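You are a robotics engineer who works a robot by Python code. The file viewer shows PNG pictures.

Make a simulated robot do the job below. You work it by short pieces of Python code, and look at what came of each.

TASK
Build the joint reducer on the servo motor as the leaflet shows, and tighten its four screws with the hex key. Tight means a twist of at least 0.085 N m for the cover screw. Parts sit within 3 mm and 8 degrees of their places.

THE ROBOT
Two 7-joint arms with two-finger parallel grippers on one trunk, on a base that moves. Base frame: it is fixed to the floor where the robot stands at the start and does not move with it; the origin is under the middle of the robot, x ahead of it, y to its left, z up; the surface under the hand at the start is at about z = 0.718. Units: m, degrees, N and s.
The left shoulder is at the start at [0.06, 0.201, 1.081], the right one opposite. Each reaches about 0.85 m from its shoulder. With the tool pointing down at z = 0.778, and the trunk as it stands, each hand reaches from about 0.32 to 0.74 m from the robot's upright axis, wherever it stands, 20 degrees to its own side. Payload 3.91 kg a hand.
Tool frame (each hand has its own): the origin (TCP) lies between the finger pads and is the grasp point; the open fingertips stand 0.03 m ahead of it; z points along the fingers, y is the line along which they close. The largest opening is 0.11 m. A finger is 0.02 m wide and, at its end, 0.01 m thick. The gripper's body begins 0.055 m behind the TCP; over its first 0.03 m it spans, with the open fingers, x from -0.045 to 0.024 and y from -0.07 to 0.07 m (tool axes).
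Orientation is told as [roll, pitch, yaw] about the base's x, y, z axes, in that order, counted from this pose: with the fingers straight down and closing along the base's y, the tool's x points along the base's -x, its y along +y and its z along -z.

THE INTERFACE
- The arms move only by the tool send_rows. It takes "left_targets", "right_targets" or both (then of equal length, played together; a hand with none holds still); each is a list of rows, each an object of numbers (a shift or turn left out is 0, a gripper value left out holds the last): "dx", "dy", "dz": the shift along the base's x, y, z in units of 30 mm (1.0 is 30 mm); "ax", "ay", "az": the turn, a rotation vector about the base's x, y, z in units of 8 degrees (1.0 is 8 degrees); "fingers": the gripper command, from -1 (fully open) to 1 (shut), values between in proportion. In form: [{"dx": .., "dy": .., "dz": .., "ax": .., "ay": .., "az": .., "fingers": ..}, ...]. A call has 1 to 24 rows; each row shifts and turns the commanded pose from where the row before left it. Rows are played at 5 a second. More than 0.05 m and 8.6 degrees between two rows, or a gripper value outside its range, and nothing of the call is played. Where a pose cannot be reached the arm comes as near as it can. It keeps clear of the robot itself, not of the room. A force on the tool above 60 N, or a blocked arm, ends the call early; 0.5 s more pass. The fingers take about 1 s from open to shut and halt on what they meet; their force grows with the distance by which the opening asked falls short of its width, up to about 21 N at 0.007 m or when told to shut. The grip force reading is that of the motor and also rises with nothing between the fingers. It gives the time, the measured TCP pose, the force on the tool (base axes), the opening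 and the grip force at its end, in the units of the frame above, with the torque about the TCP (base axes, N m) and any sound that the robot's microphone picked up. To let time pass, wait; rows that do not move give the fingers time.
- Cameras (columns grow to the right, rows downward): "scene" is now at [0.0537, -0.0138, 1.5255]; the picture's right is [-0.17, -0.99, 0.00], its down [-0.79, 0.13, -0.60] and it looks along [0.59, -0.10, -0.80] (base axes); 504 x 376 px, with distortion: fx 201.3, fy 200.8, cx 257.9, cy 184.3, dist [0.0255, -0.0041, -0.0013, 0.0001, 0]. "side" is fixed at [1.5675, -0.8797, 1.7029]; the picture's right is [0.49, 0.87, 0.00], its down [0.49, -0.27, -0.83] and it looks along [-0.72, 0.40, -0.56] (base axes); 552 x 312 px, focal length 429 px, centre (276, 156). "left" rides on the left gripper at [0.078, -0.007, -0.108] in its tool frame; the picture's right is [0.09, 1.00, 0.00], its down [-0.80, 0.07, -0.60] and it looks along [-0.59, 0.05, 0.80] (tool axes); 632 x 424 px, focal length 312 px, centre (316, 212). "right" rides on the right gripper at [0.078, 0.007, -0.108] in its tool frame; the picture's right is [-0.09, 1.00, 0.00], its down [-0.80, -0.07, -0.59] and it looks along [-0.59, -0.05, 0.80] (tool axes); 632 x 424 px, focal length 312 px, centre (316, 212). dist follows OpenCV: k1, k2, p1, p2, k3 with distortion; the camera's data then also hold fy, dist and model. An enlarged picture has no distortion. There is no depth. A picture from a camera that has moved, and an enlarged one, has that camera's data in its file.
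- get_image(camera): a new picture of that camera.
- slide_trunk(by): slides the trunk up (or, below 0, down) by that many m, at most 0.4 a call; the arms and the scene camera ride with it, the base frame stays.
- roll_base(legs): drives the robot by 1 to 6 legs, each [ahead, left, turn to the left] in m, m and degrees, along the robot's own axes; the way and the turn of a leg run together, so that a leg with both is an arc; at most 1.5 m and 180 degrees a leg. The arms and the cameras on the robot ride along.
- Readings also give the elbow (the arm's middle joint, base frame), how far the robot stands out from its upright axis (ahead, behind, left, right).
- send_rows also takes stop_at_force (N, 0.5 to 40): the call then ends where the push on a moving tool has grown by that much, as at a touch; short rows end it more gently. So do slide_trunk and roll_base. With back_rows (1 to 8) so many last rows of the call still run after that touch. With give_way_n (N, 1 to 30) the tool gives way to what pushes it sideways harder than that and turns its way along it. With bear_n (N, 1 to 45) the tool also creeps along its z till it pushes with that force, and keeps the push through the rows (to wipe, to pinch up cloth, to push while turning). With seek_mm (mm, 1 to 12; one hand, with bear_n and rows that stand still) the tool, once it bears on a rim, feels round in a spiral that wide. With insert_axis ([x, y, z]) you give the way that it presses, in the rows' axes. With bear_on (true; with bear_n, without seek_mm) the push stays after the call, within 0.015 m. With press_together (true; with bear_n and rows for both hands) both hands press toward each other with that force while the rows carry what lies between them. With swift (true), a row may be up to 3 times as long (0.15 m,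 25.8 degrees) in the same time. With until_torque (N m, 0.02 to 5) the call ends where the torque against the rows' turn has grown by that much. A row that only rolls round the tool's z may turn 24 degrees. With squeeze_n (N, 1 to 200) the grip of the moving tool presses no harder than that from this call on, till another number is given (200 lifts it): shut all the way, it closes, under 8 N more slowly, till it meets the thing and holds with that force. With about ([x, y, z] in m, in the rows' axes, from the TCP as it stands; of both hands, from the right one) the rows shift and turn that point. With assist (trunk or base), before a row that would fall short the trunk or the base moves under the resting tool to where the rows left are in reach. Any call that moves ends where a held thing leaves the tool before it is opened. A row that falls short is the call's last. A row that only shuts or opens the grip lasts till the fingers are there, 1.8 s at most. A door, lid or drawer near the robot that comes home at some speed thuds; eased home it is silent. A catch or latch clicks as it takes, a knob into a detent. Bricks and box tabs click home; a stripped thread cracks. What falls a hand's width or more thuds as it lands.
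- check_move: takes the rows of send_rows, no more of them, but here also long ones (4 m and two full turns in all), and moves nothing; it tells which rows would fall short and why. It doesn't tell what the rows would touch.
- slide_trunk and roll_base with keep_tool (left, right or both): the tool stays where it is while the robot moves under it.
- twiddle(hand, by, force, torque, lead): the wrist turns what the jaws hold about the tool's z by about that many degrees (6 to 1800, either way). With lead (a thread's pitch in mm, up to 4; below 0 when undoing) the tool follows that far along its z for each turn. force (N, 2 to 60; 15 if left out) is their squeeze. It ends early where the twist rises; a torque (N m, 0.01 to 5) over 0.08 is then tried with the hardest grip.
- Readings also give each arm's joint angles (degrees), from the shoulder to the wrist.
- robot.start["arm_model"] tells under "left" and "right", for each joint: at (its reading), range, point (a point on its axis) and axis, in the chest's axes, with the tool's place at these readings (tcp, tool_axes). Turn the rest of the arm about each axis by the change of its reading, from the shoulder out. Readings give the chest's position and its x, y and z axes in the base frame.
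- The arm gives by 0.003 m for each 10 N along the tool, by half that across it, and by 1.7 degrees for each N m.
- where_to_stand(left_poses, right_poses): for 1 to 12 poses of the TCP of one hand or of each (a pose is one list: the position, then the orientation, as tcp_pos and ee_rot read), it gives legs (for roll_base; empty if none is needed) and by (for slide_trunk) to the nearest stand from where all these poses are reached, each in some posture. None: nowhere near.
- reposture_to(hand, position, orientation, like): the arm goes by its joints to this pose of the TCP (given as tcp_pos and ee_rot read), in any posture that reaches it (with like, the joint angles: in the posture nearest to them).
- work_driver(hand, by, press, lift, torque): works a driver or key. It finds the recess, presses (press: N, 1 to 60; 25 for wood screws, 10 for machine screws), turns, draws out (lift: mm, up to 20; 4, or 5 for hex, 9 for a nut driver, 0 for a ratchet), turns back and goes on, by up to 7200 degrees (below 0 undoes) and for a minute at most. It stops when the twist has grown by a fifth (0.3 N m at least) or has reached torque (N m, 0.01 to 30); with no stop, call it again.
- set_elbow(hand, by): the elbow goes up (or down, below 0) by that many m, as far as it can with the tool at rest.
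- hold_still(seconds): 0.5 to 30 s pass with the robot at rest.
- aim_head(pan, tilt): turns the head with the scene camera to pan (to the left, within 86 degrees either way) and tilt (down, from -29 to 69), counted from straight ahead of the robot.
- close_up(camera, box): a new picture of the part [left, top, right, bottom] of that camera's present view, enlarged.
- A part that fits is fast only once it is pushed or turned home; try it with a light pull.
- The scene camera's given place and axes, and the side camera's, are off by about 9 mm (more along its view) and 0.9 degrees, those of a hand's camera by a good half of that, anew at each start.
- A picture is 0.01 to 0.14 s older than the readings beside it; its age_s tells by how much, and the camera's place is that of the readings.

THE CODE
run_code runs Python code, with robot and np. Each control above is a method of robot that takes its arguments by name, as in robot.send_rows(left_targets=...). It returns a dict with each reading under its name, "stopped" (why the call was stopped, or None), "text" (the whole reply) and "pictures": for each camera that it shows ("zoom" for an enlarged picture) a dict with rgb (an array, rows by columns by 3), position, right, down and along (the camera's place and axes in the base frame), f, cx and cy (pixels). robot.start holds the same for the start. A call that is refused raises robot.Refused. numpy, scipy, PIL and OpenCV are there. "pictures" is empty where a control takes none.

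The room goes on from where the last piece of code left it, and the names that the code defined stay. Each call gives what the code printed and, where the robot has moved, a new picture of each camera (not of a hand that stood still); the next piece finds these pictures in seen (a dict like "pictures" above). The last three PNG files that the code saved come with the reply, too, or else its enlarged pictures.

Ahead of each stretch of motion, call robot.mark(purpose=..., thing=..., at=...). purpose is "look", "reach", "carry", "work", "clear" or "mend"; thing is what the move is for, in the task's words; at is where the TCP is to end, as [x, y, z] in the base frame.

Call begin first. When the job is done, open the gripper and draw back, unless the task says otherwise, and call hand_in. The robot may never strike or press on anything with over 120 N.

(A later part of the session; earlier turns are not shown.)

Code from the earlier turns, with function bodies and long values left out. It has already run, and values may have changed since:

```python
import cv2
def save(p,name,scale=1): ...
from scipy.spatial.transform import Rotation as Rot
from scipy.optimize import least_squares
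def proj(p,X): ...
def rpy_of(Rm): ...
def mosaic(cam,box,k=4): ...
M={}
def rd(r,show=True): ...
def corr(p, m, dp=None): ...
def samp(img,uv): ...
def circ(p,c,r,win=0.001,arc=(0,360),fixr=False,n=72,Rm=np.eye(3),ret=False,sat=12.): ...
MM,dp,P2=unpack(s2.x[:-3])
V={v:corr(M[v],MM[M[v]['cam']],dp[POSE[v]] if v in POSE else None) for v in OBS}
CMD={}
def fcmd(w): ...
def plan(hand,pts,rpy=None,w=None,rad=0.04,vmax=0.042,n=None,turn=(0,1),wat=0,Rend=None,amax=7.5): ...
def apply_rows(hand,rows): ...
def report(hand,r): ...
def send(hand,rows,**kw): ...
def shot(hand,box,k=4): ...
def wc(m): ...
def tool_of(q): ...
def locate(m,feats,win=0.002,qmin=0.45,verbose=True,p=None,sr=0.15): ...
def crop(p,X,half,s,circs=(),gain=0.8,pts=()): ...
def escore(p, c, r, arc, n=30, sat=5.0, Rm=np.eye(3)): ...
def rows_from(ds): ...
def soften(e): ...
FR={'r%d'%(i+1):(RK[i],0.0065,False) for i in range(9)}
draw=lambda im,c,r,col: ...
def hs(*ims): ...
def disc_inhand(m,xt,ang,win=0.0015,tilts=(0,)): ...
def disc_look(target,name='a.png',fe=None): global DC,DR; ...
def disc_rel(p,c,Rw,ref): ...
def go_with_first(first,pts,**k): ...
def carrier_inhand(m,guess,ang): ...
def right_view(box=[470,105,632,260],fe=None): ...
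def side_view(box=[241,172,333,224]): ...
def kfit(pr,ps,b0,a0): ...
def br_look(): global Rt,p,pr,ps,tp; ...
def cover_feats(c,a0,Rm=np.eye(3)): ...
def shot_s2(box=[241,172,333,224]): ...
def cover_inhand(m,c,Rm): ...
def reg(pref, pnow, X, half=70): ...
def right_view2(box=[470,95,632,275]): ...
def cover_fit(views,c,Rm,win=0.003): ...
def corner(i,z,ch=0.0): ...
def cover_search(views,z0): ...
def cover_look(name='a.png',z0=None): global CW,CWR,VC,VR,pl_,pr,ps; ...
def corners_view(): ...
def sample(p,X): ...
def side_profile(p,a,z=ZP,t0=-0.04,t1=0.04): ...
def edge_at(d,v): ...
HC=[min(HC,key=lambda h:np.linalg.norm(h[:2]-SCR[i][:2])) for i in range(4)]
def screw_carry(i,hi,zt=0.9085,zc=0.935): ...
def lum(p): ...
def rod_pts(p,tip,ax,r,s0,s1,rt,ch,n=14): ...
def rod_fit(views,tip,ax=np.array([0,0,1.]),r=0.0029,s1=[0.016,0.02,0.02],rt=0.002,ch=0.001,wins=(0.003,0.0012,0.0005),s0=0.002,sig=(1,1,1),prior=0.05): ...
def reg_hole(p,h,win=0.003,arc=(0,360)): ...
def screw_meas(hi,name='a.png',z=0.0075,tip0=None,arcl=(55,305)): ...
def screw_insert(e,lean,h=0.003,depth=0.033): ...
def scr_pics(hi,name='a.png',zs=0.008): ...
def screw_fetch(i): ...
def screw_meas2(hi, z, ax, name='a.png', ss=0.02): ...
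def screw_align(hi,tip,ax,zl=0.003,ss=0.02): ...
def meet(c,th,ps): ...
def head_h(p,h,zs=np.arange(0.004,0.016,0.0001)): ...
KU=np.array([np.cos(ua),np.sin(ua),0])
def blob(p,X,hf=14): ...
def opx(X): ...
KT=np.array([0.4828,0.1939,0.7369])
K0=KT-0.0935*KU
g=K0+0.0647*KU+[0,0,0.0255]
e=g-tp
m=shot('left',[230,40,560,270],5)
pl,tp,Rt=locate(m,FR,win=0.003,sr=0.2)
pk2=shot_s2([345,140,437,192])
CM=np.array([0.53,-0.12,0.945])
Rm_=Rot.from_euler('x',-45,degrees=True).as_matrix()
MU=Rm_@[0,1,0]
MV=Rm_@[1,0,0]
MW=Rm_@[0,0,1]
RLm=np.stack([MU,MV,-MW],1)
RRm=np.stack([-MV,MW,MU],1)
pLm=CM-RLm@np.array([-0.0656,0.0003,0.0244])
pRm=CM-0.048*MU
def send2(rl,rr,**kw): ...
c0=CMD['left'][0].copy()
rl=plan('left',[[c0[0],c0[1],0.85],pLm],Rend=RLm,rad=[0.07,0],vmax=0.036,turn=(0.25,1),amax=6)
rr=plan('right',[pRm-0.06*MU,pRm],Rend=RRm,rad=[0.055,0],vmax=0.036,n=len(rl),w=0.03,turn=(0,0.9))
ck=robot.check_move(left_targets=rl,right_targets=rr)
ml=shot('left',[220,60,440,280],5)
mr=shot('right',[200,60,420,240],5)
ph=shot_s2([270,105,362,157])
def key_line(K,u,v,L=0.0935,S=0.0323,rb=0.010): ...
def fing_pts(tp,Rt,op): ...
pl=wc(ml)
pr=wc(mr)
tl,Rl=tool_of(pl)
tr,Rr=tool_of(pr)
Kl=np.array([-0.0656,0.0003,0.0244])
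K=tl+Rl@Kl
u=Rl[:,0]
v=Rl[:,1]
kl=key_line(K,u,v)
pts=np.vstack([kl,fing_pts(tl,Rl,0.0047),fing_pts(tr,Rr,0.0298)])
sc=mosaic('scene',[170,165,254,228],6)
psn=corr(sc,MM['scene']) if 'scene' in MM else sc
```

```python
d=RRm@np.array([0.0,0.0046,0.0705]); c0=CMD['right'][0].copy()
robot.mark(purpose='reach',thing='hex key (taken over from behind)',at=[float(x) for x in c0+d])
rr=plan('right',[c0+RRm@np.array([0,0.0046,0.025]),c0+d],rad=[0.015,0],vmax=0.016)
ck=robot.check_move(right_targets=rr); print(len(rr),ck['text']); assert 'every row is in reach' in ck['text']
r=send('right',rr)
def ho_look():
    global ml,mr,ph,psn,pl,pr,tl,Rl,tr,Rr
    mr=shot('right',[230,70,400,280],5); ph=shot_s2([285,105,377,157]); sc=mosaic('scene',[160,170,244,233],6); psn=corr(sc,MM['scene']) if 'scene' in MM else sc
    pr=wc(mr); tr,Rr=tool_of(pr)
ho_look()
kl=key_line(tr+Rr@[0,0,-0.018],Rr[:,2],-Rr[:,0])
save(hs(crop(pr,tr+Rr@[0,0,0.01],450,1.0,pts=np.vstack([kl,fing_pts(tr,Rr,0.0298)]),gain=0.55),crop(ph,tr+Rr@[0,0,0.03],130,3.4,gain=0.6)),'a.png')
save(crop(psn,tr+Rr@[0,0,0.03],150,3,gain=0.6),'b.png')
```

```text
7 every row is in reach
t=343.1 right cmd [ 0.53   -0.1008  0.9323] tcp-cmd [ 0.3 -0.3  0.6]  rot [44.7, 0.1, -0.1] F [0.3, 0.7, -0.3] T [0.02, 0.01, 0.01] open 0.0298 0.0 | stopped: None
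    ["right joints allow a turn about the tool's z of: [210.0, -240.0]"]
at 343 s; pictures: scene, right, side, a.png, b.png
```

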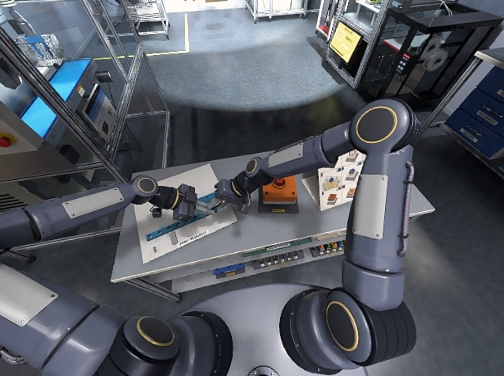

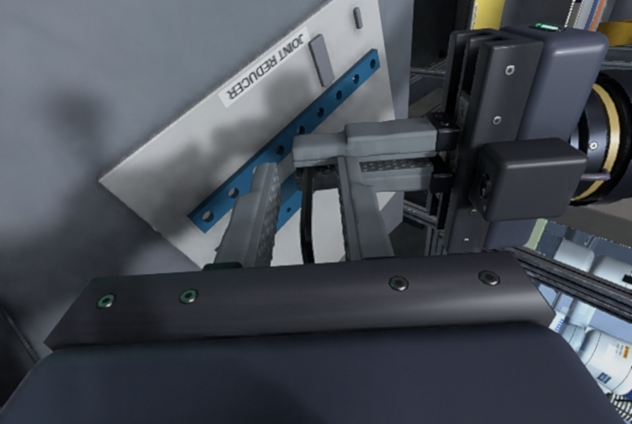

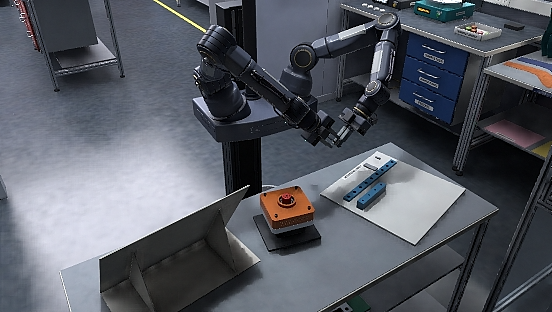

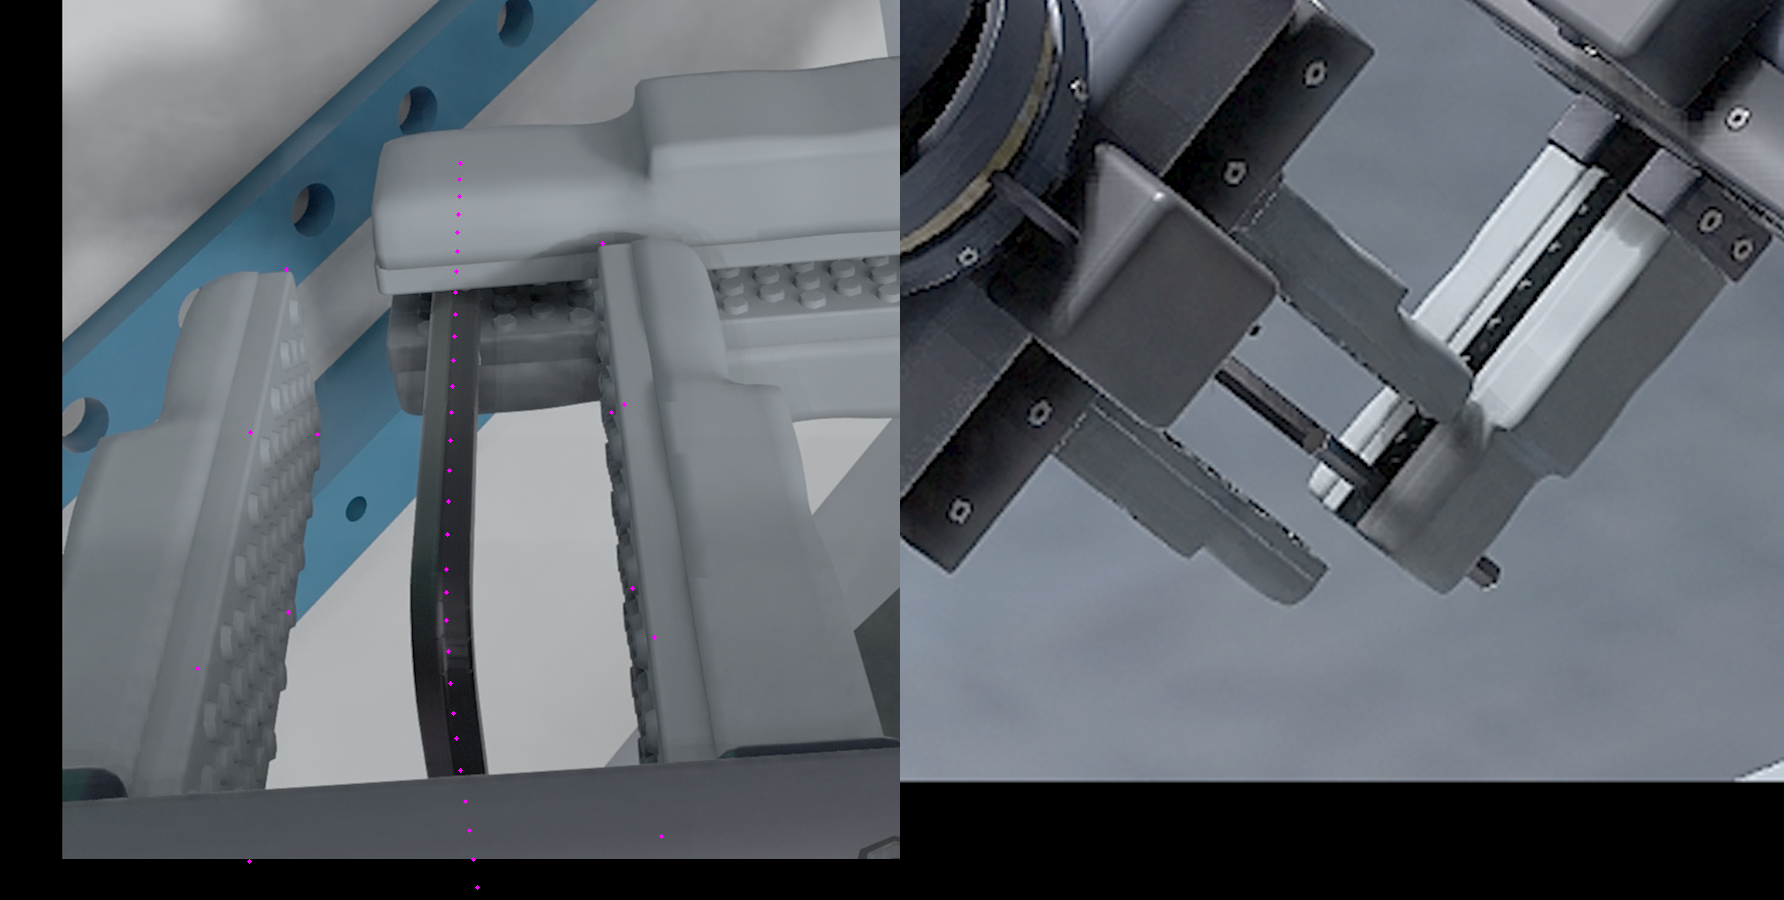

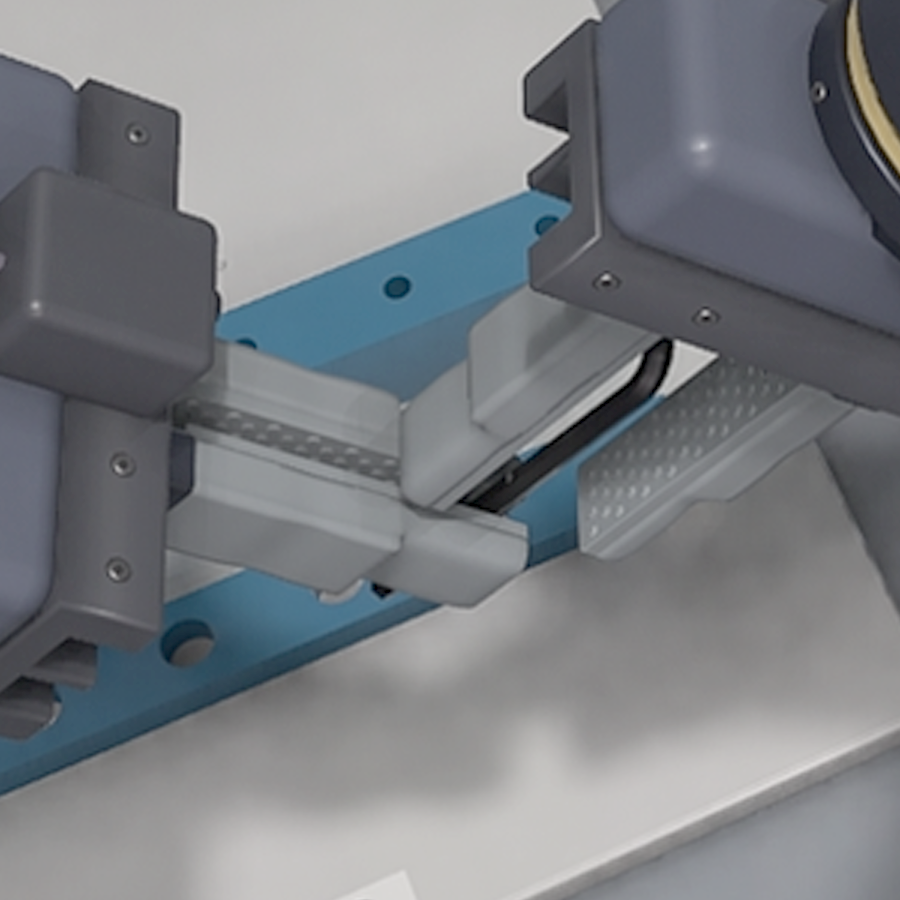

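```python
def strip(p,o,a,b,ra,rb,res=0.00008,gain=0.6):
    A=np.arange(*ra,res);B=np.arange(*rb,res); X=o+A[None,:,None]*a+B[:,None,None]*b; uv=proj(p,X).astype(np.float32)
    im=cv2.remap(p['rgb'],uv[...,0],uv[...,1],cv2.INTER_CUBIC); return np.ascontiguousarray((255*(im/255.)**gain).astype(np.uint8))
sc=mosaic('scene',[175,175,259,238],6); psn=corr(sc,MM['scene']) if 'scene' in MM else sc
vv=(tr-psn['position']); vv/=np.linalg.norm(vv); bb=np.cross(vv,Rr[:,2]); bb/=np.linalg.norm(bb)
print('b in tool',(Rr.T@bb).round(3),'view in tool',(Rr.T@vv).round(3))
im=strip(psn,tr,Rr[:,2],bb,(-0.05,0.07),(-0.045,0.045),res=0.0001)
for k in range(0,900,50): cv2.line(im,(0,k),(15,k),(255,0,0),1); cv2.putText(im,str(k),(18,k+4),0,0.4,(255,0,0))
save(im,'a.png')
prof=im[:,470:560].astype(float).mean((1,2)); g=np.gradient(cv2.GaussianBlur(prof[:,None],(0,0),2)[:,0])
from scipy.signal import find_peaks
pk_,_=find_peaks(np.abs(g),height=0.5); print([(int(k),round(g[k],1)) for k in pk_])
```

```text
b in tool [-0.674  0.738 -0.   ] view in tool [-0.546 -0.499  0.673]
[(74, np.float64(-1.1)), (84, np.float64(1.6)), (105, np.float64(1.8)), (117, np.float64(-2.5)), (136, np.float64(1.9)), (144, np.float64(-1.3)), (152, np.float64(1.2)), (161, np.float64(-0.9)), (180, np.float64(-0.9)), (206, np.float64(-1.5)), (223, np.float64(-1.1)), (234, np.float64(-0.6)), (250, np.float64(-0.8)), (268, np.float64(-1.4)), (277, np.float64(5.2)), (296, np.float64(-7.1)), (307, np.float64(1.0)), (330, np.float64(0.6)), (336, np.float64(-5.6)), (345, np.float64(21.3)), (355, np.float64(-2.3)), (361, np.float64(1.3)), (369, np.float64(-8.0)), (378, np.float64(2.4)), (388, np.float64(-4.7)), (396, np.float64(4.5)), (450, np.float64(-0.5)), (461, np.float64(1.5)), (482, np.float64(-1.6)), (491, np.float64(0.6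)), (610, np.float64(-3.4)), (641, np.float64(0.6)), (817, np.float64(2.9))]
at 343 s; pictures: a.png
```

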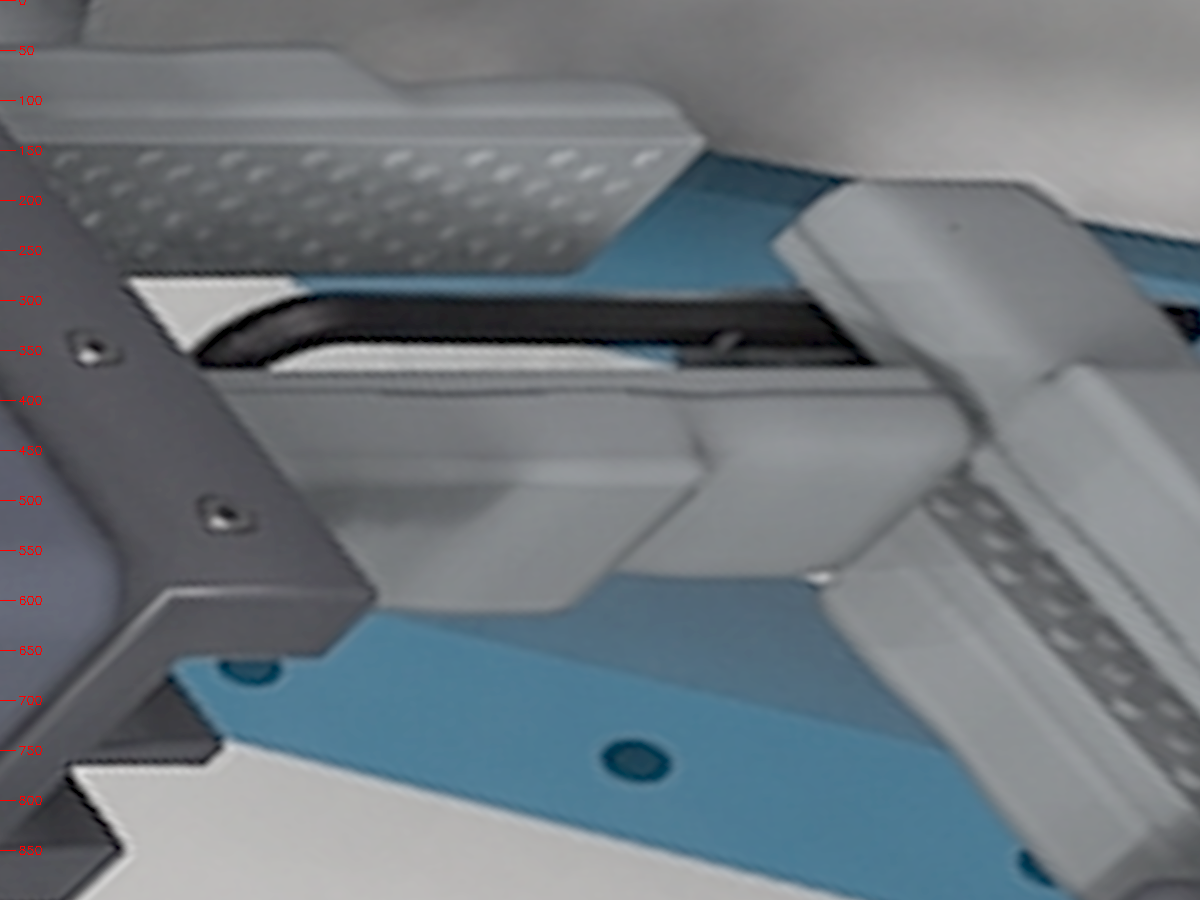

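```python
r=send('right',[dict(fingers=1.0)],squeeze_n=200)
report('left',r)
HOCMD=[CMD['right'][0].copy(),CMD['right'][1].copy()]
assert 0.002<r['right_opening']<0.006
robot.mark(purpose='clear',thing='hex key (left hand lets go)',at=[float(x) for x in CMD['left'][0]])
r=send('left',[dict(fingers=fcmd(0.026))])
report('right',r)
ml=shot('left',[220,60,440,280],5); ho_look(); M['ho_l2']=ml; M['ho_r2']=mr; pl=wc(ml); tl,Rl=tool_of(pl)
kl=key_line(tr+Rr@[0,0,-0.018],Rr[:,2],-Rr[:,0])
save(hs(crop(pr,tr+Rr@[0,0,0.01],450,0.9,pts=kl,gain=0.55),crop(pl,tl+Rl@[-0.005,0,0.024],400,1.0,pts=key_line(tl+Rl@Kl,Rl[:,0],Rl[:,1]),gain=0.55)),'a.png')
```

```text
t=343.8 right cmd [ 0.53   -0.1008  0.9323] tcp-cmd [ 0.2 -0.5  1.1]  rot [44.7, 0.2, -0.1] F [0.0, 1.3, 1.0] T [0.08, -0.02, -0.02] open 0.0046 21.0 | stopped: None
    ["right joints allow a turn about the tool's z of: [210.0, -240.0]"]
t=343.8 left cmd [ 0.5297 -0.0564  0.9159] tcp-cmd [-0.   3.1 -0.4]  rot [0.2, -44.7, -90.1] F [0.1, 0.1, -0.4] T [-0.03, 0.03, 0.01] open 0.0047 20.2 | stopped: None
    ["right joints allow a turn about the tool's z of: [210.0, -240.0]"]
t=345.4 left cmd [ 0.5297 -0.0564  0.9159] tcp-cmd [-0.8  3.3 -0.3]  rot [0.1, -44.7, -90.1] F [-0.9, 0.4, -0.5] T [0.02, -0.02, 0.02] open 0.0259 0.0 | stopped: None
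    ["left joints allow a turn about the tool's z of: [120.0, -320.0]"]
t=345.4 right cmd [ 0.53   -0.1008  0.9323] tcp-cmd [ 0.2 -0.6  0.8]  rot [44.7, 0.2, -0.1] F [0.0, 0.6, -0.3] T [-0.02, 0.03, -0.01] open 0.0043 21.2 | stopped: None
    ["left joints allow a turn about the tool's z of: [120.0, -320.0]"]
at 345 s; pictures: scene, right, left, side, a.png
```

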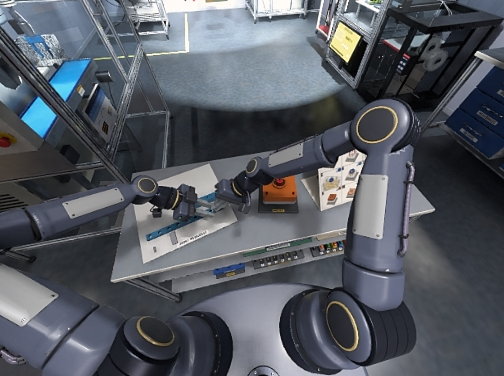

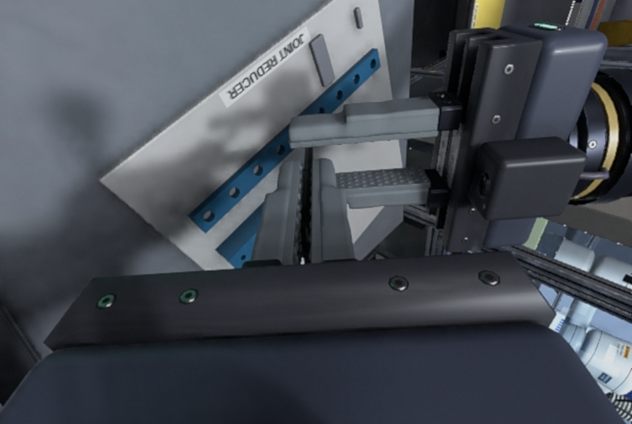

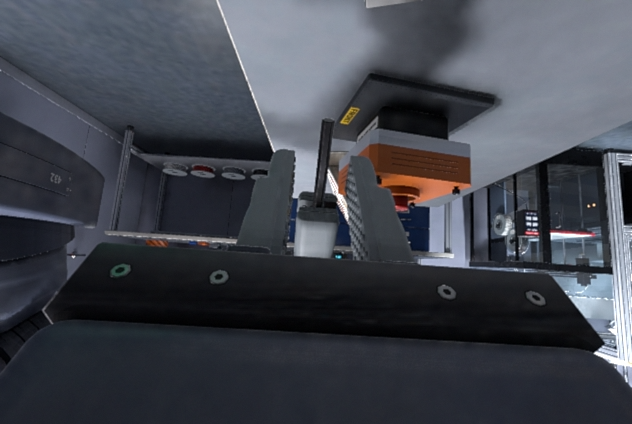

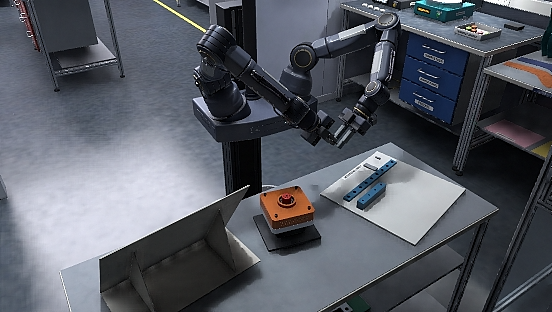

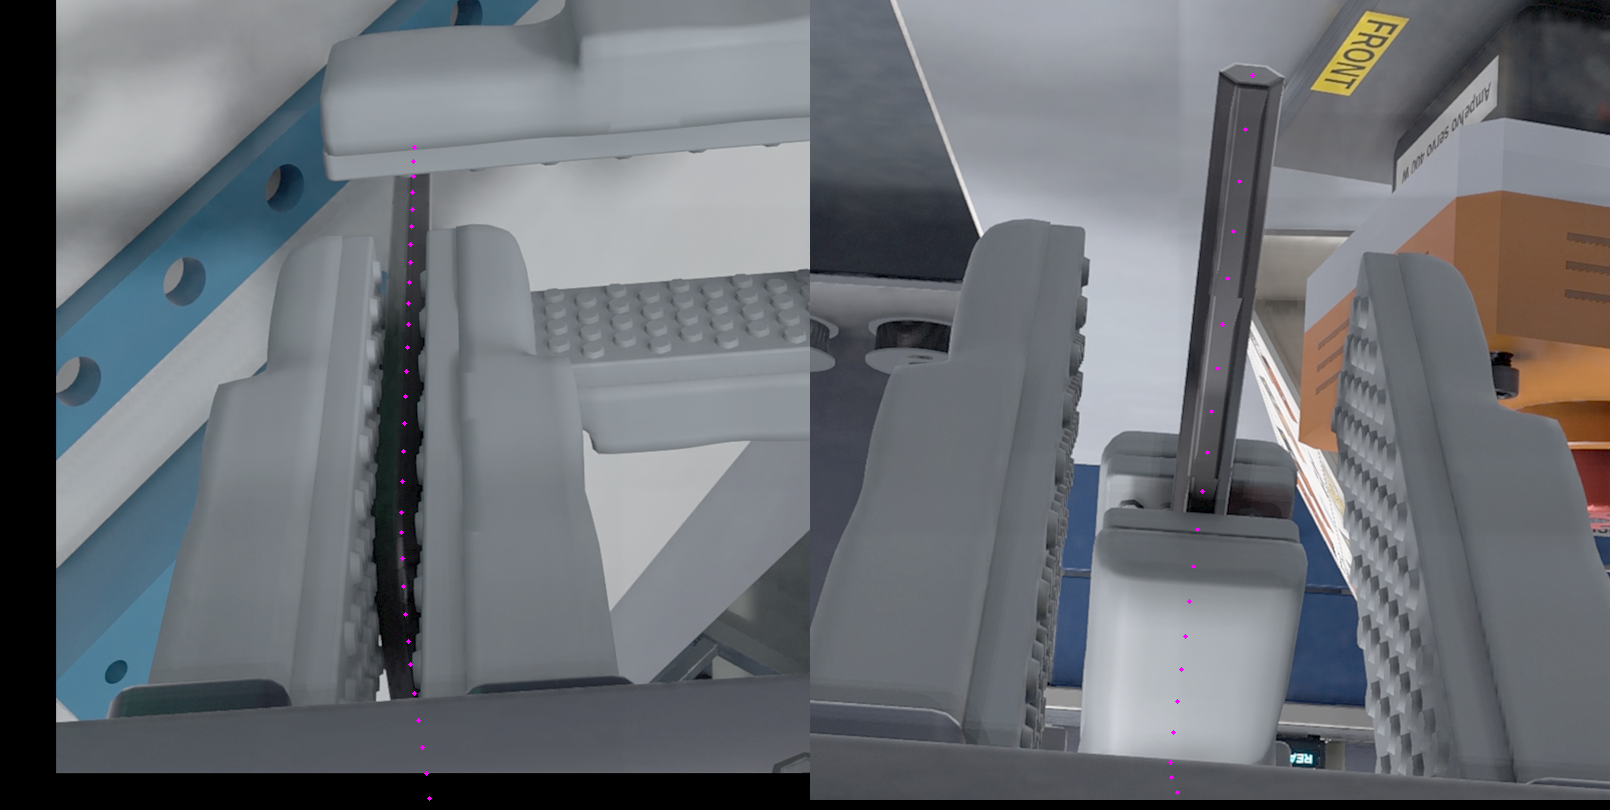

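```python
c0=CMD['right'][0].copy(); OFFD=np.array([0.0012,-0.0008,0.0008])
tgt=np.r_[HC[3][:2],0.9235]-OFFD
robot.mark(purpose='carry',thing='hex key to the near left screw',at=[*map(float,HC[3][:2]),0.9235])
rr=plan('right',[c0-0.075*MU,[tgt[0],tgt[1],0.965],tgt],rpy=[0,0,0],rad=[0.03,0.03,0],vmax=0.034,turn=(0.3,0.85),amax=7.5)
ck=robot.check_move(right_targets=rr); print(len(rr),ck['text']); assert 'every row is in reach' in ck['text']
# clearance of the key's tip from the left fingers and the motor along the way
sv=[CMD['right'][0].copy(),CMD['right'][1].copy()]
for row in rr:
    apply_rows('right',[row]); t_=CMD['right'][0]+CMD['right'][1][:,2]*0.0755; print(t_.round(3),(Rl.T@(t_-tl)*1000).round(0))
CMD['right']=sv
```

```text
15 every row is in reach
[ 0.53  -0.049  0.881] [29. -1. 22.]
[ 0.53  -0.055  0.887] [21. -1. 22.]
[ 0.53  -0.065  0.896] [ 7. -1. 22.]
[ 0.53  -0.078  0.909] [-11.  -1.  22.]
[ 0.532 -0.096  0.921] [-33.   1.  26.]
[ 0.541 -0.122  0.924] [-53.  10.  42.]
[ 0.555 -0.15   0.917] [-68.  24.  68.]
[ 0.569 -0.181  0.909] [-83.  39.  95.]
[ 0.584 -0.211  0.901] [-100.   53.  122.]
[ 0.597 -0.241  0.896] [-117.   66.  146.]
[ 0.608 -0.266  0.887] [-129.   77.  170.]
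[ 0.613 -0.28   0.872] [-128.   82.  191.]
[ 0.614 -0.284  0.858] [-122.   83.  203.]
[ 0.614 -0.284  0.85 ] [-116.   83.  209.]
[ 0.614 -0.284  0.847] [-114.   83.  211.]
at 345 s; pictures: scene, side
```

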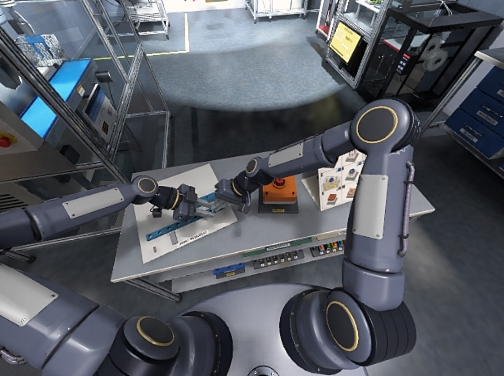

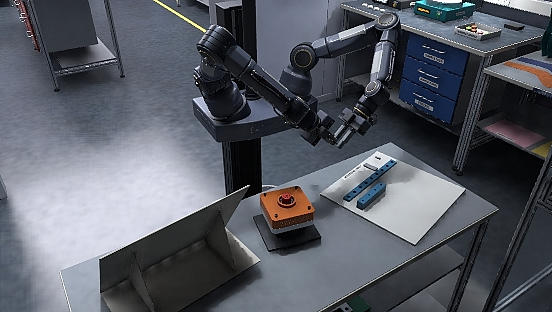

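```python
r=send('right',rr)
mr=shot('right',[250,90,390,190],6); pr=wc(mr); ps=shot_s2([241,170,333,222]); ml=shot('left',[330,160,490,260],6); pl=wc(ml)
h=HC[3]+[0,0,0.010]
save(hs(crop(pr,h+[0,0,0.008],156,2,[(h,0.005)],gain=0.6),crop(ps,h+[0,0,0.008],78,4,[(h,0.005)],gain=0.6),crop(pl,h+[0,0,0.008],104,3,[(h,0.005)],gain=0.6)),'a.png')
```

```text
t=348.7 right cmd [ 0.6142 -0.2843  0.9227] tcp-cmd [1.2 1.3 0.3]  rot [0.2, 0.1, 0.0] F [0.3, 0.2, -0.6] T [-0.01, 0.02, 0.0] open 0.0043 21.1 | stopped: None
    ["right joints allow a turn about the tool's z of: [200.0, -220.0]"]
at 349 s; pictures: scene, right, side, a.png
```

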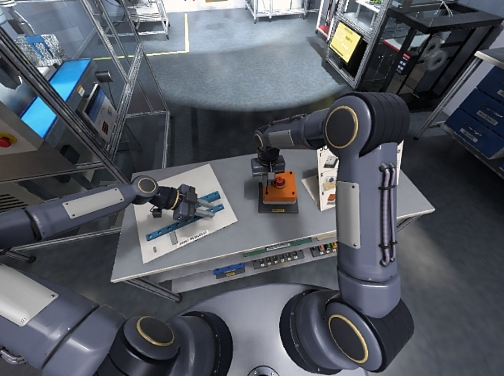

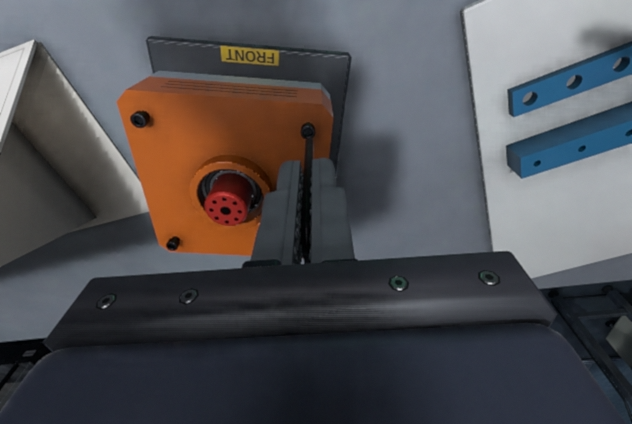

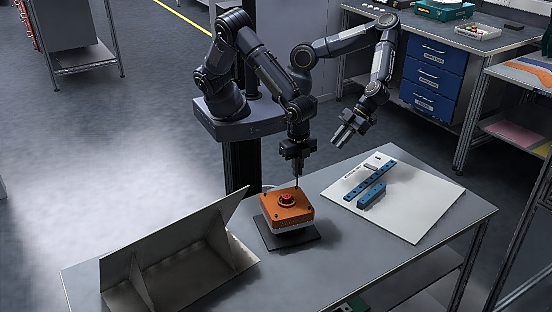

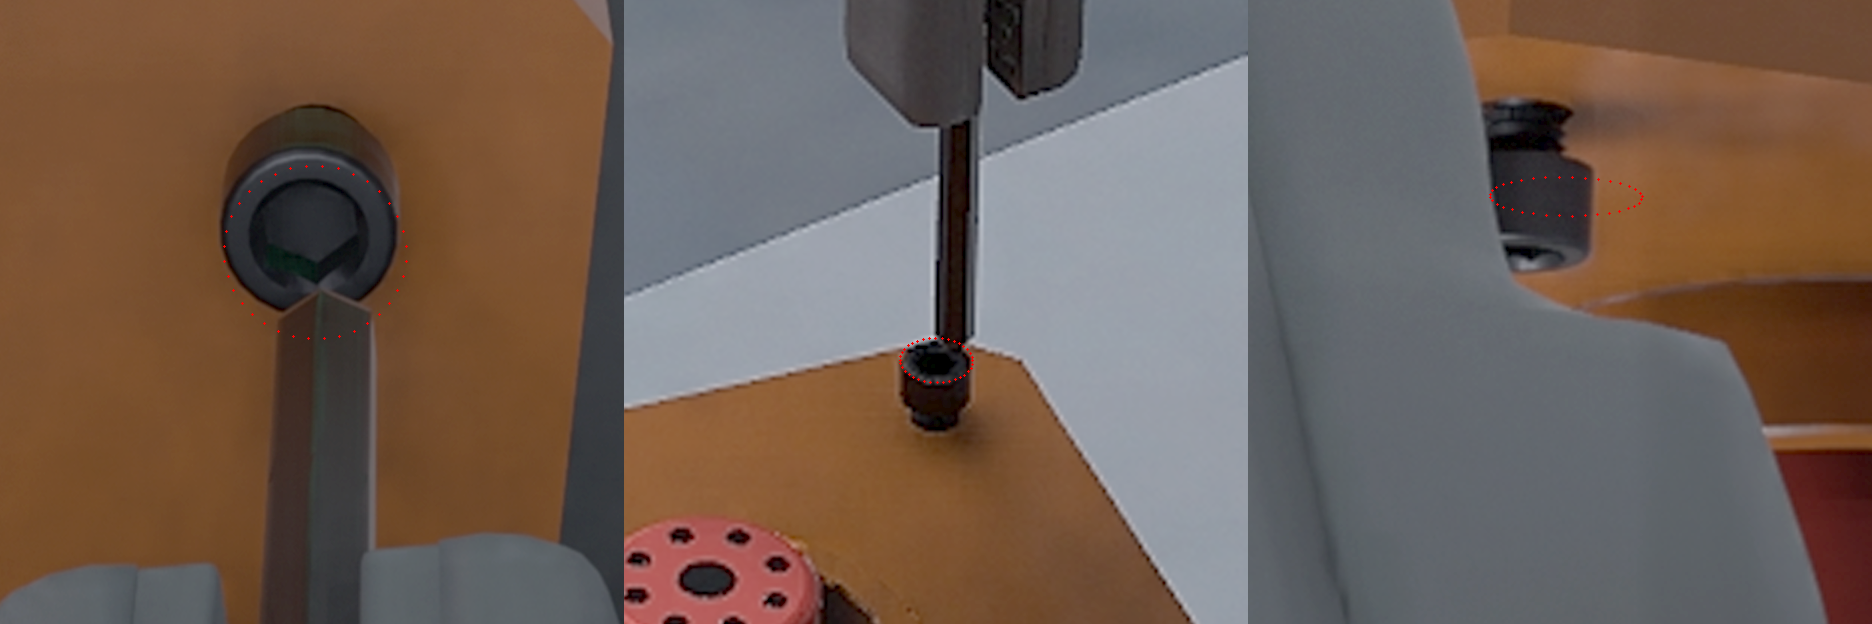

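```python
def hex_pts(p,tip,ax,xdir,s0,s1,n=14,ends=True):
    a=xdir-ax*(xdir@ax); a/=np.linalg.norm(a); b=np.cross(ax,a); Vx=np.array([0.002887*(a*np.cos(t)+b*np.sin(t)) for t in np.radians(np.arange(6)*60)])
    v=tip-p['position']; v/=np.linalg.norm(v); sd=np.cross(ax,v); sd/=np.linalg.norm(sd)
    i0,i1=(Vx@sd).argmax(),(Vx@sd).argmin(); s=np.linspace(s0,s1,n)[:,None]
    X=[tip+Vx[i0]+ax*s,tip+Vx[i1]+ax*s]; N=[np.tile(sd,(n,1)),np.tile(-sd,(n,1))]
    if ends:
        up=ax-v*(ax@v); up/=np.linalg.norm(up)
        for k in range(6):
            A_,B_=Vx[k],Vx[(k+1)%6]; mid=(A_+B_)/2
            if mid@v<-0.0004:
                t_=B_-A_; t_-=v*(t_@v); t_/=np.linalg.norm(t_); nn=np.cross(t_,v); nn*=-np.sign(nn@up)
                X.append(tip+A_+(B_-A_)*np.linspace(0.15,0.85,5)[:,None]); N.append(np.tile(nn,(5,1)))
    return np.vstack(X),np.vstack(N)
def hex_fit(views,ends,s1,tip,ax,xdir,wins=(0.002,0.0008,0.0004),prior=0.02,zprior=0.003):
    x=np.r_[tip,ax[:2]/ax[2]]; A=lambda x:np.r_[x[3:5],1]/np.linalg.norm(np.r_[x[3:5],1]); x0=x.copy()
    for w in wins:
        obs=[]
        for p,e_,s in zip(views,ends,s1):
            X,N=hex_pts(p,x[:3],A(x),xdir,s[0],s[1],ends=e_); px=np.linalg.norm(x[:3]-p['position'])/p['f']; o=np.arange(-w,w+1e-9,px*0.3)
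            Q=X[:,None]+N[:,None]*o[None,:,None]; I=lum(p); g=np.linalg.norm(samp(I,proj(p,Q-N[:,None]*px*1.2))-samp(I,proj(p,Q+N[:,None]*px*1.2)),axis=-1)
            k=g.argmax(1); obs.append((X,N,o[k],g.max(1)>10,px,((X-x[:3])@A(x))))
        xs=x.copy()
        def f(x):
            o=[((N*((x[:3]-xs[:3])+(A(x)-A(xs))*s_[:,None])).sum(1)-d)[ok]/max(px*0.5,0.0001) for X,N,d,ok,px,s_ in obs]
            return np.r_[np.concatenate(o),(x[3:]-x0[3:])/prior,(x[2]-x0[2])/zprior]
        s_=least_squares(f,x,loss='cauchy',f_scale=1.0 if w<0.0015 else 3.0,x_scale=[1e-3]*3+[0.02]*2); x=s_.x
    return x[:3],A(x),float(np.median(np.abs(s_.fun)))
def reg_head(p,h,win,arc):
    c,r_,q=circ(p,h-[0,0,0.0004],0.00488,win=win,arc=arc,fixr=True,sat=6.); d=proj(p,c)-proj(p,h-[0,0,0.0004]); p=dict(p); p['cx']+=d[0]; p['cy']+=d[1]; return p,q,d,c
KTIP=np.array([0,0,0.0755])
def key_meas(hi,zh=0.010,name='a.png',ss=(0.003,0.018),guess=None):
    global pr,ps
    h=HC[hi]+[0,0,zh]
    mr=shot('right',[250,85,390,185],6); p0=wc(mr); tr,Rr=tool_of(p0); ps=shot_s2([241,170,333,222])
    a0=np.degrees(np.arctan2(*(h-p0['position'])[[1,0]]))
    c1,_,q1=circ(p0,h-[0,0,0.0004],0.00488,win=0.004,arc=(a0+40,a0+320),fixr=True,sat=6.)
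    sh=h-[0,0,0.0004]-c1; pr=dict(p0); pr['position']=p0['position']+sh; tr=tr+sh
    t0=tr+Rr@KTIP if guess is None else h+guess
    tip,ax,e=hex_fit([pr,ps],[True,False],[(0.004,0.025),ss],t0,-Rr[:,2],Rr[:,0])
    print('head q',round(q1,2),'shift',(sh*1000).round(1),'tip-head',((tip-h)*1000).round(2),'lean',np.degrees(ax[:2]).round(2),'res',round(e,2),'tip in tool',(Rr.T@(tip-tr)*1000).round(2),'tool rpy',rpy_of(Rr).round(2))
    save(hs(*[crop(p,h+[0,0,0.008],hf,sc,[(h-[0,0,0.0004],0.00488,(0,255,0))],gain=0.6,pts=hex_pts(p,tip,ax,Rr[:,0],0.002,0.025,ends=en)[0]) for p,hf,sc,en in[(pr,156,2,True),(ps,62,5,False)]]),name)
    return tip-h,ax
e,ax=key_meas(3,guess=np.array([0.0035,0.001,0.0065]))
```

```text
head q 0.61 shift [1.1 0.3 0. ] tip-head [2.94 0.84 7.12] lean [-0.01 -0.06] res 0.75 tip in tool [-1.25 -0.19 77.32] tool rpy [ 0.05 -0.02  0.1 ]
at 349 s; pictures: a.png
```

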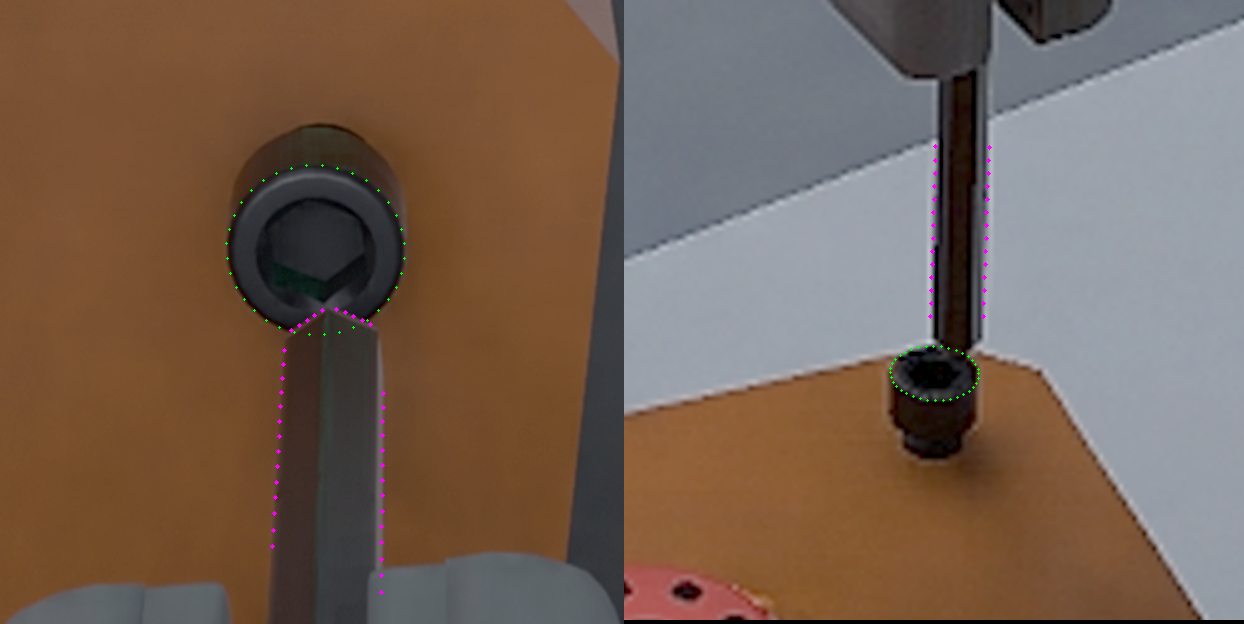

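```python
def key_align(hi,e,zh=0.010,zl=0.0055,**k):
    d=-e.copy(); d[:2]=soften(d[:2]); d[2]+=zl
    send('right',rows_from([d*0.5,d*0.5])+[dict()])
    return key_meas(hi,zh,guess=np.array([0,0,zl]),**k)
e,ax=key_align(3,e)
```

```text
t=349.7 right cmd [ 0.612  -0.2849  0.9211] tcp-cmd [-0.7  1.2  0.7]  rot [0.2, 0.1, 0.0] F [0.1, 0.7, -0.4] T [0.02, -0.01, 0.02] open 0.0043 20.9 | stopped: None
    ["right joints allow a turn about the tool's z of: [200.0, -220.0]"]
head q 0.64 shift [0.5 1.5 0. ] tip-head [0.38 0.15 5.62] lean [0.1  0.04] res 0.83 tip in tool [-0.82 -0.2  76.43] tool rpy [0.16 0.03 0.15]
at 350 s; pictures: scene, side, a.png
```

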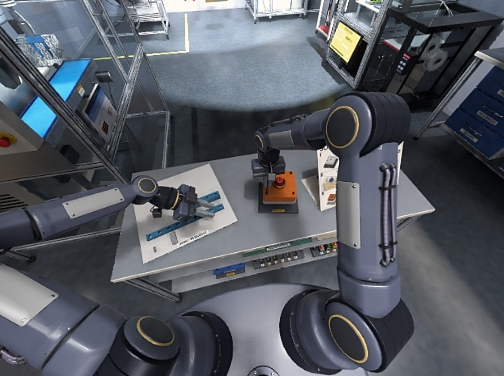

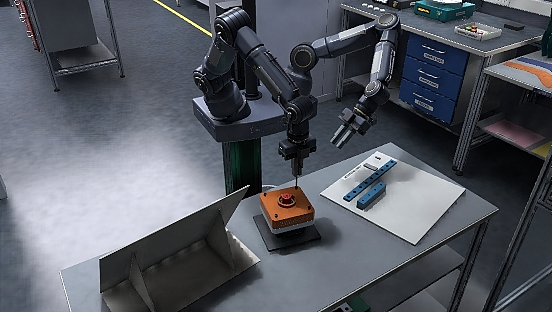

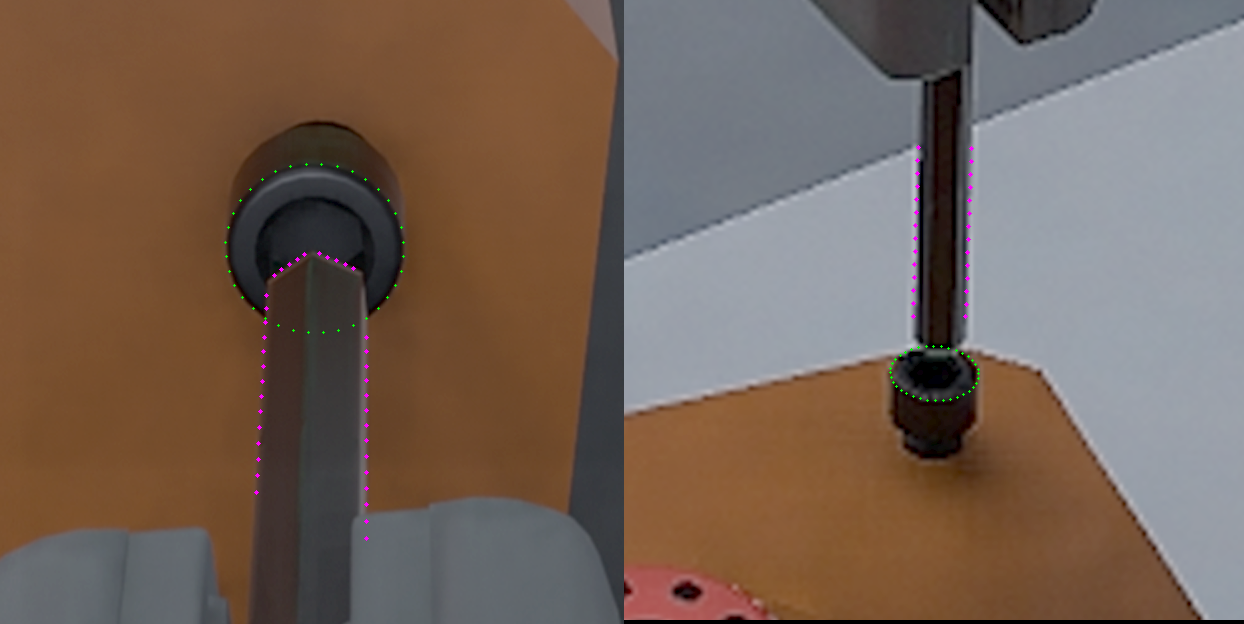

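```python
robot.mark(purpose='work',thing='near left cover screw, with the hex key',at=[*map(float,HC[3][:2]),0.910])
r=robot.work_driver(hand='right',by=2400,press=10,lift=5,torque=0.12)
print(r['text']); rd(r,False)
def drv_pics(hi,name='a.png'):
    global pr,ps,pl
    mr=shot('right',[250,85,390,185],6); pr=wc(mr); ps=shot_s2([241,170,333,222]); h=HC[hi]+[0,0,0.006]
    save(hs(crop(pr,h+[0,0,0.008],156,2,gain=0.6),crop(ps,h+[0,0,0.008],52,6,gain=0.6),crop(ps,h+[0,0,0.04],156,2,gain=0.6)),name)
drv_pics(3)
```

```text
clock: 397.1
left_tcp_pos: [0.5288, -0.0534, 0.9155]
left_ee_rot: [0.2, -44.7, -90.1]
left_wrist_force: [-1.2, 0.4, -0.3]
left_mean force: [0.05, 0.09, -0.01]
left_wrist_torque: [0.0, 0.02, 0.02]
left_opening: 0.0259
left_grasp_force: 0.1
left_joint angles: [46.8, 52.2, 51.7, 107.7, -22.2, 39.7, -80.1]
left_elbow: [0.3298, 0.2799, 1.209]
right_tcp_pos: [0.6111, -0.2853, 0.9167]
right_ee_rot: [1.0, -1.5, -139.4]
right_wrist_force: [-2.0, 0.0, 6.7]
right_mean force: [-0.82, 0.06, 4.63]
right_wrist_torque: [-0.01, 0.14, 0.01]
right_opening: 0.0043
right_grasp_force: 20.4
right_joint angles: [10.9, 53.9, 37.1, 87.0, -56.0, 67.4, -172.3]
right_elbow: [0.4185, -0.4907, 1.2499]
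trunk travel left (down, up): [-0.525, 0.065]
robot x, y, heading: [0.0887, -0.172, 0.4]
stands out: [0.612, 0.287, 0.538, 0.397]
chest position: [0.0911, -0.1739, 1.0798]
chest axes: [[1.0, 0.0046, -0.0017], [-0.0046, 1.0, -0.0006], [0.0017, 0.0006, 1.0]]
head pan, tilt: [-9.5, 52.8]
turned: 0.0
stopped: the bit has found no recess
at 397 s; pictures: scene, right, side, a.png
```

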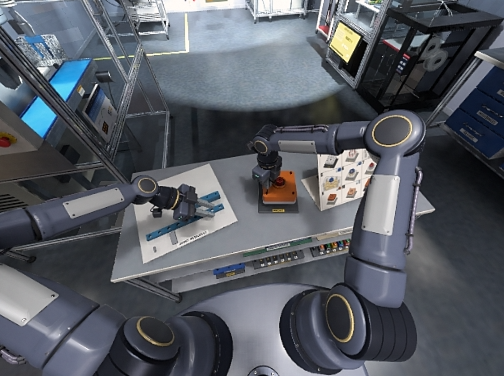

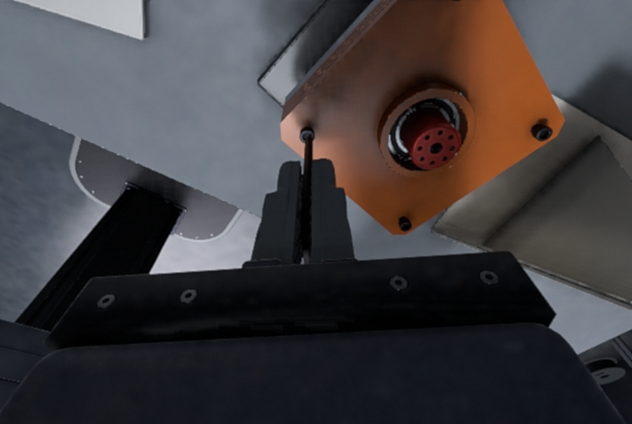

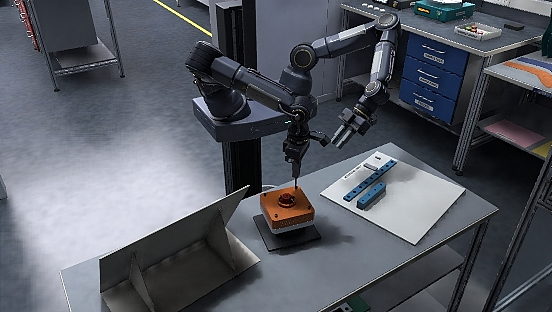

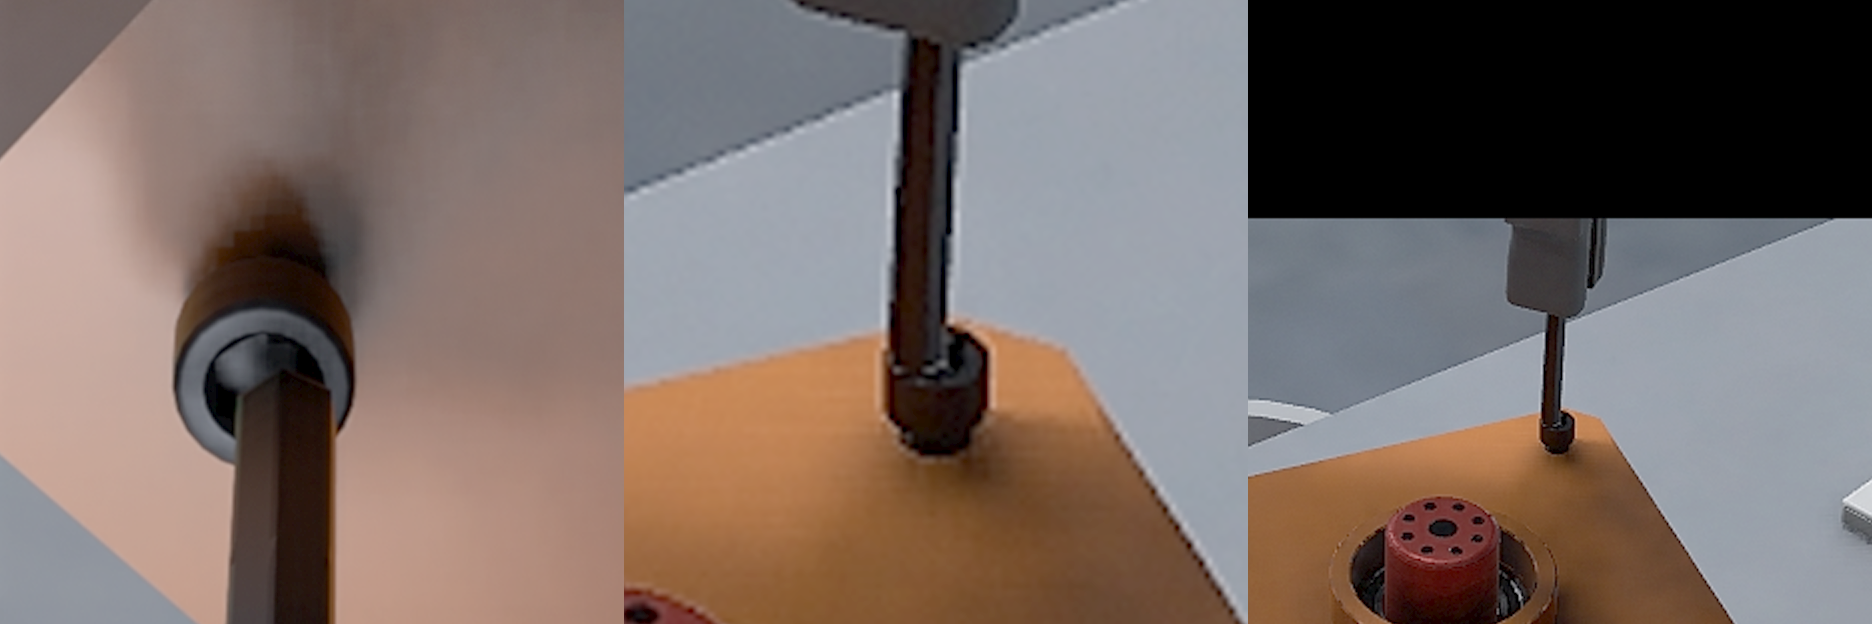

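```python
ml=shot('left',[330,160,490,260],6); pl=wc(ml)
def head_h2(p,h,zs=np.arange(0.003,0.014,0.0001)):
    # lower edge of the head, on the side that faces the camera
    B=h+np.c_[0*zs,0*zs,zs-0.0055]; th=np.degrees(np.arctan2(*(p['position']-h)[[1,0]]))
    sc=escore(p,B,0.0049,(th-80,th-45))+escore(p,B,0.0049,(th+45,th+80)); return zs[sc.argmax()]
print([round(head_h2(ps,HC[i])*1000,1) for i in range(4)],[round(head_h2(V['Sscr'],HC[i])*1000,1) for i in range(4)])
pl0=wc(M['ho_l2']); h=HC[3]+[0,0,0.006]
tr,Rr=tool_of(pr); print(tr.round(4),rpy_of(Rr).round(2))
mr2=shot('right',[260,110,360,275],6); pr2=wc(mr2)
kl=key_line(tr+Rr@[-0.0008,0,-0.017],Rr[:,2],-Rr[:,0])
save(hs(crop(pl,h,80,4,gain=0.6),crop(V['Sscr'],h,40,8,gain=0.6),crop(ps,h,40,8,gain=0.6)),'a.png')
ph=shot_s2([250,140,342,192])
save(hs(crop(pr2,tr+Rr@[0,0,0.03],420,1.0,pts=kl,gain=0.5),crop(ph,tr+Rr@[0,0,0.02],140,3,pts=kl,gain=0.5)),'b.png')
```

```text
[np.float64(10.1), np.float64(9.7), np.float64(9.5), np.float64(9.9)] [np.float64(10.1), np.float64(9.7), np.float64(9.8), np.float64(10.0)]
[ 0.6097 -0.2859  0.9195] [   0.97   -1.55 -139.48]
at 397 s; pictures: a.png, b.png
```

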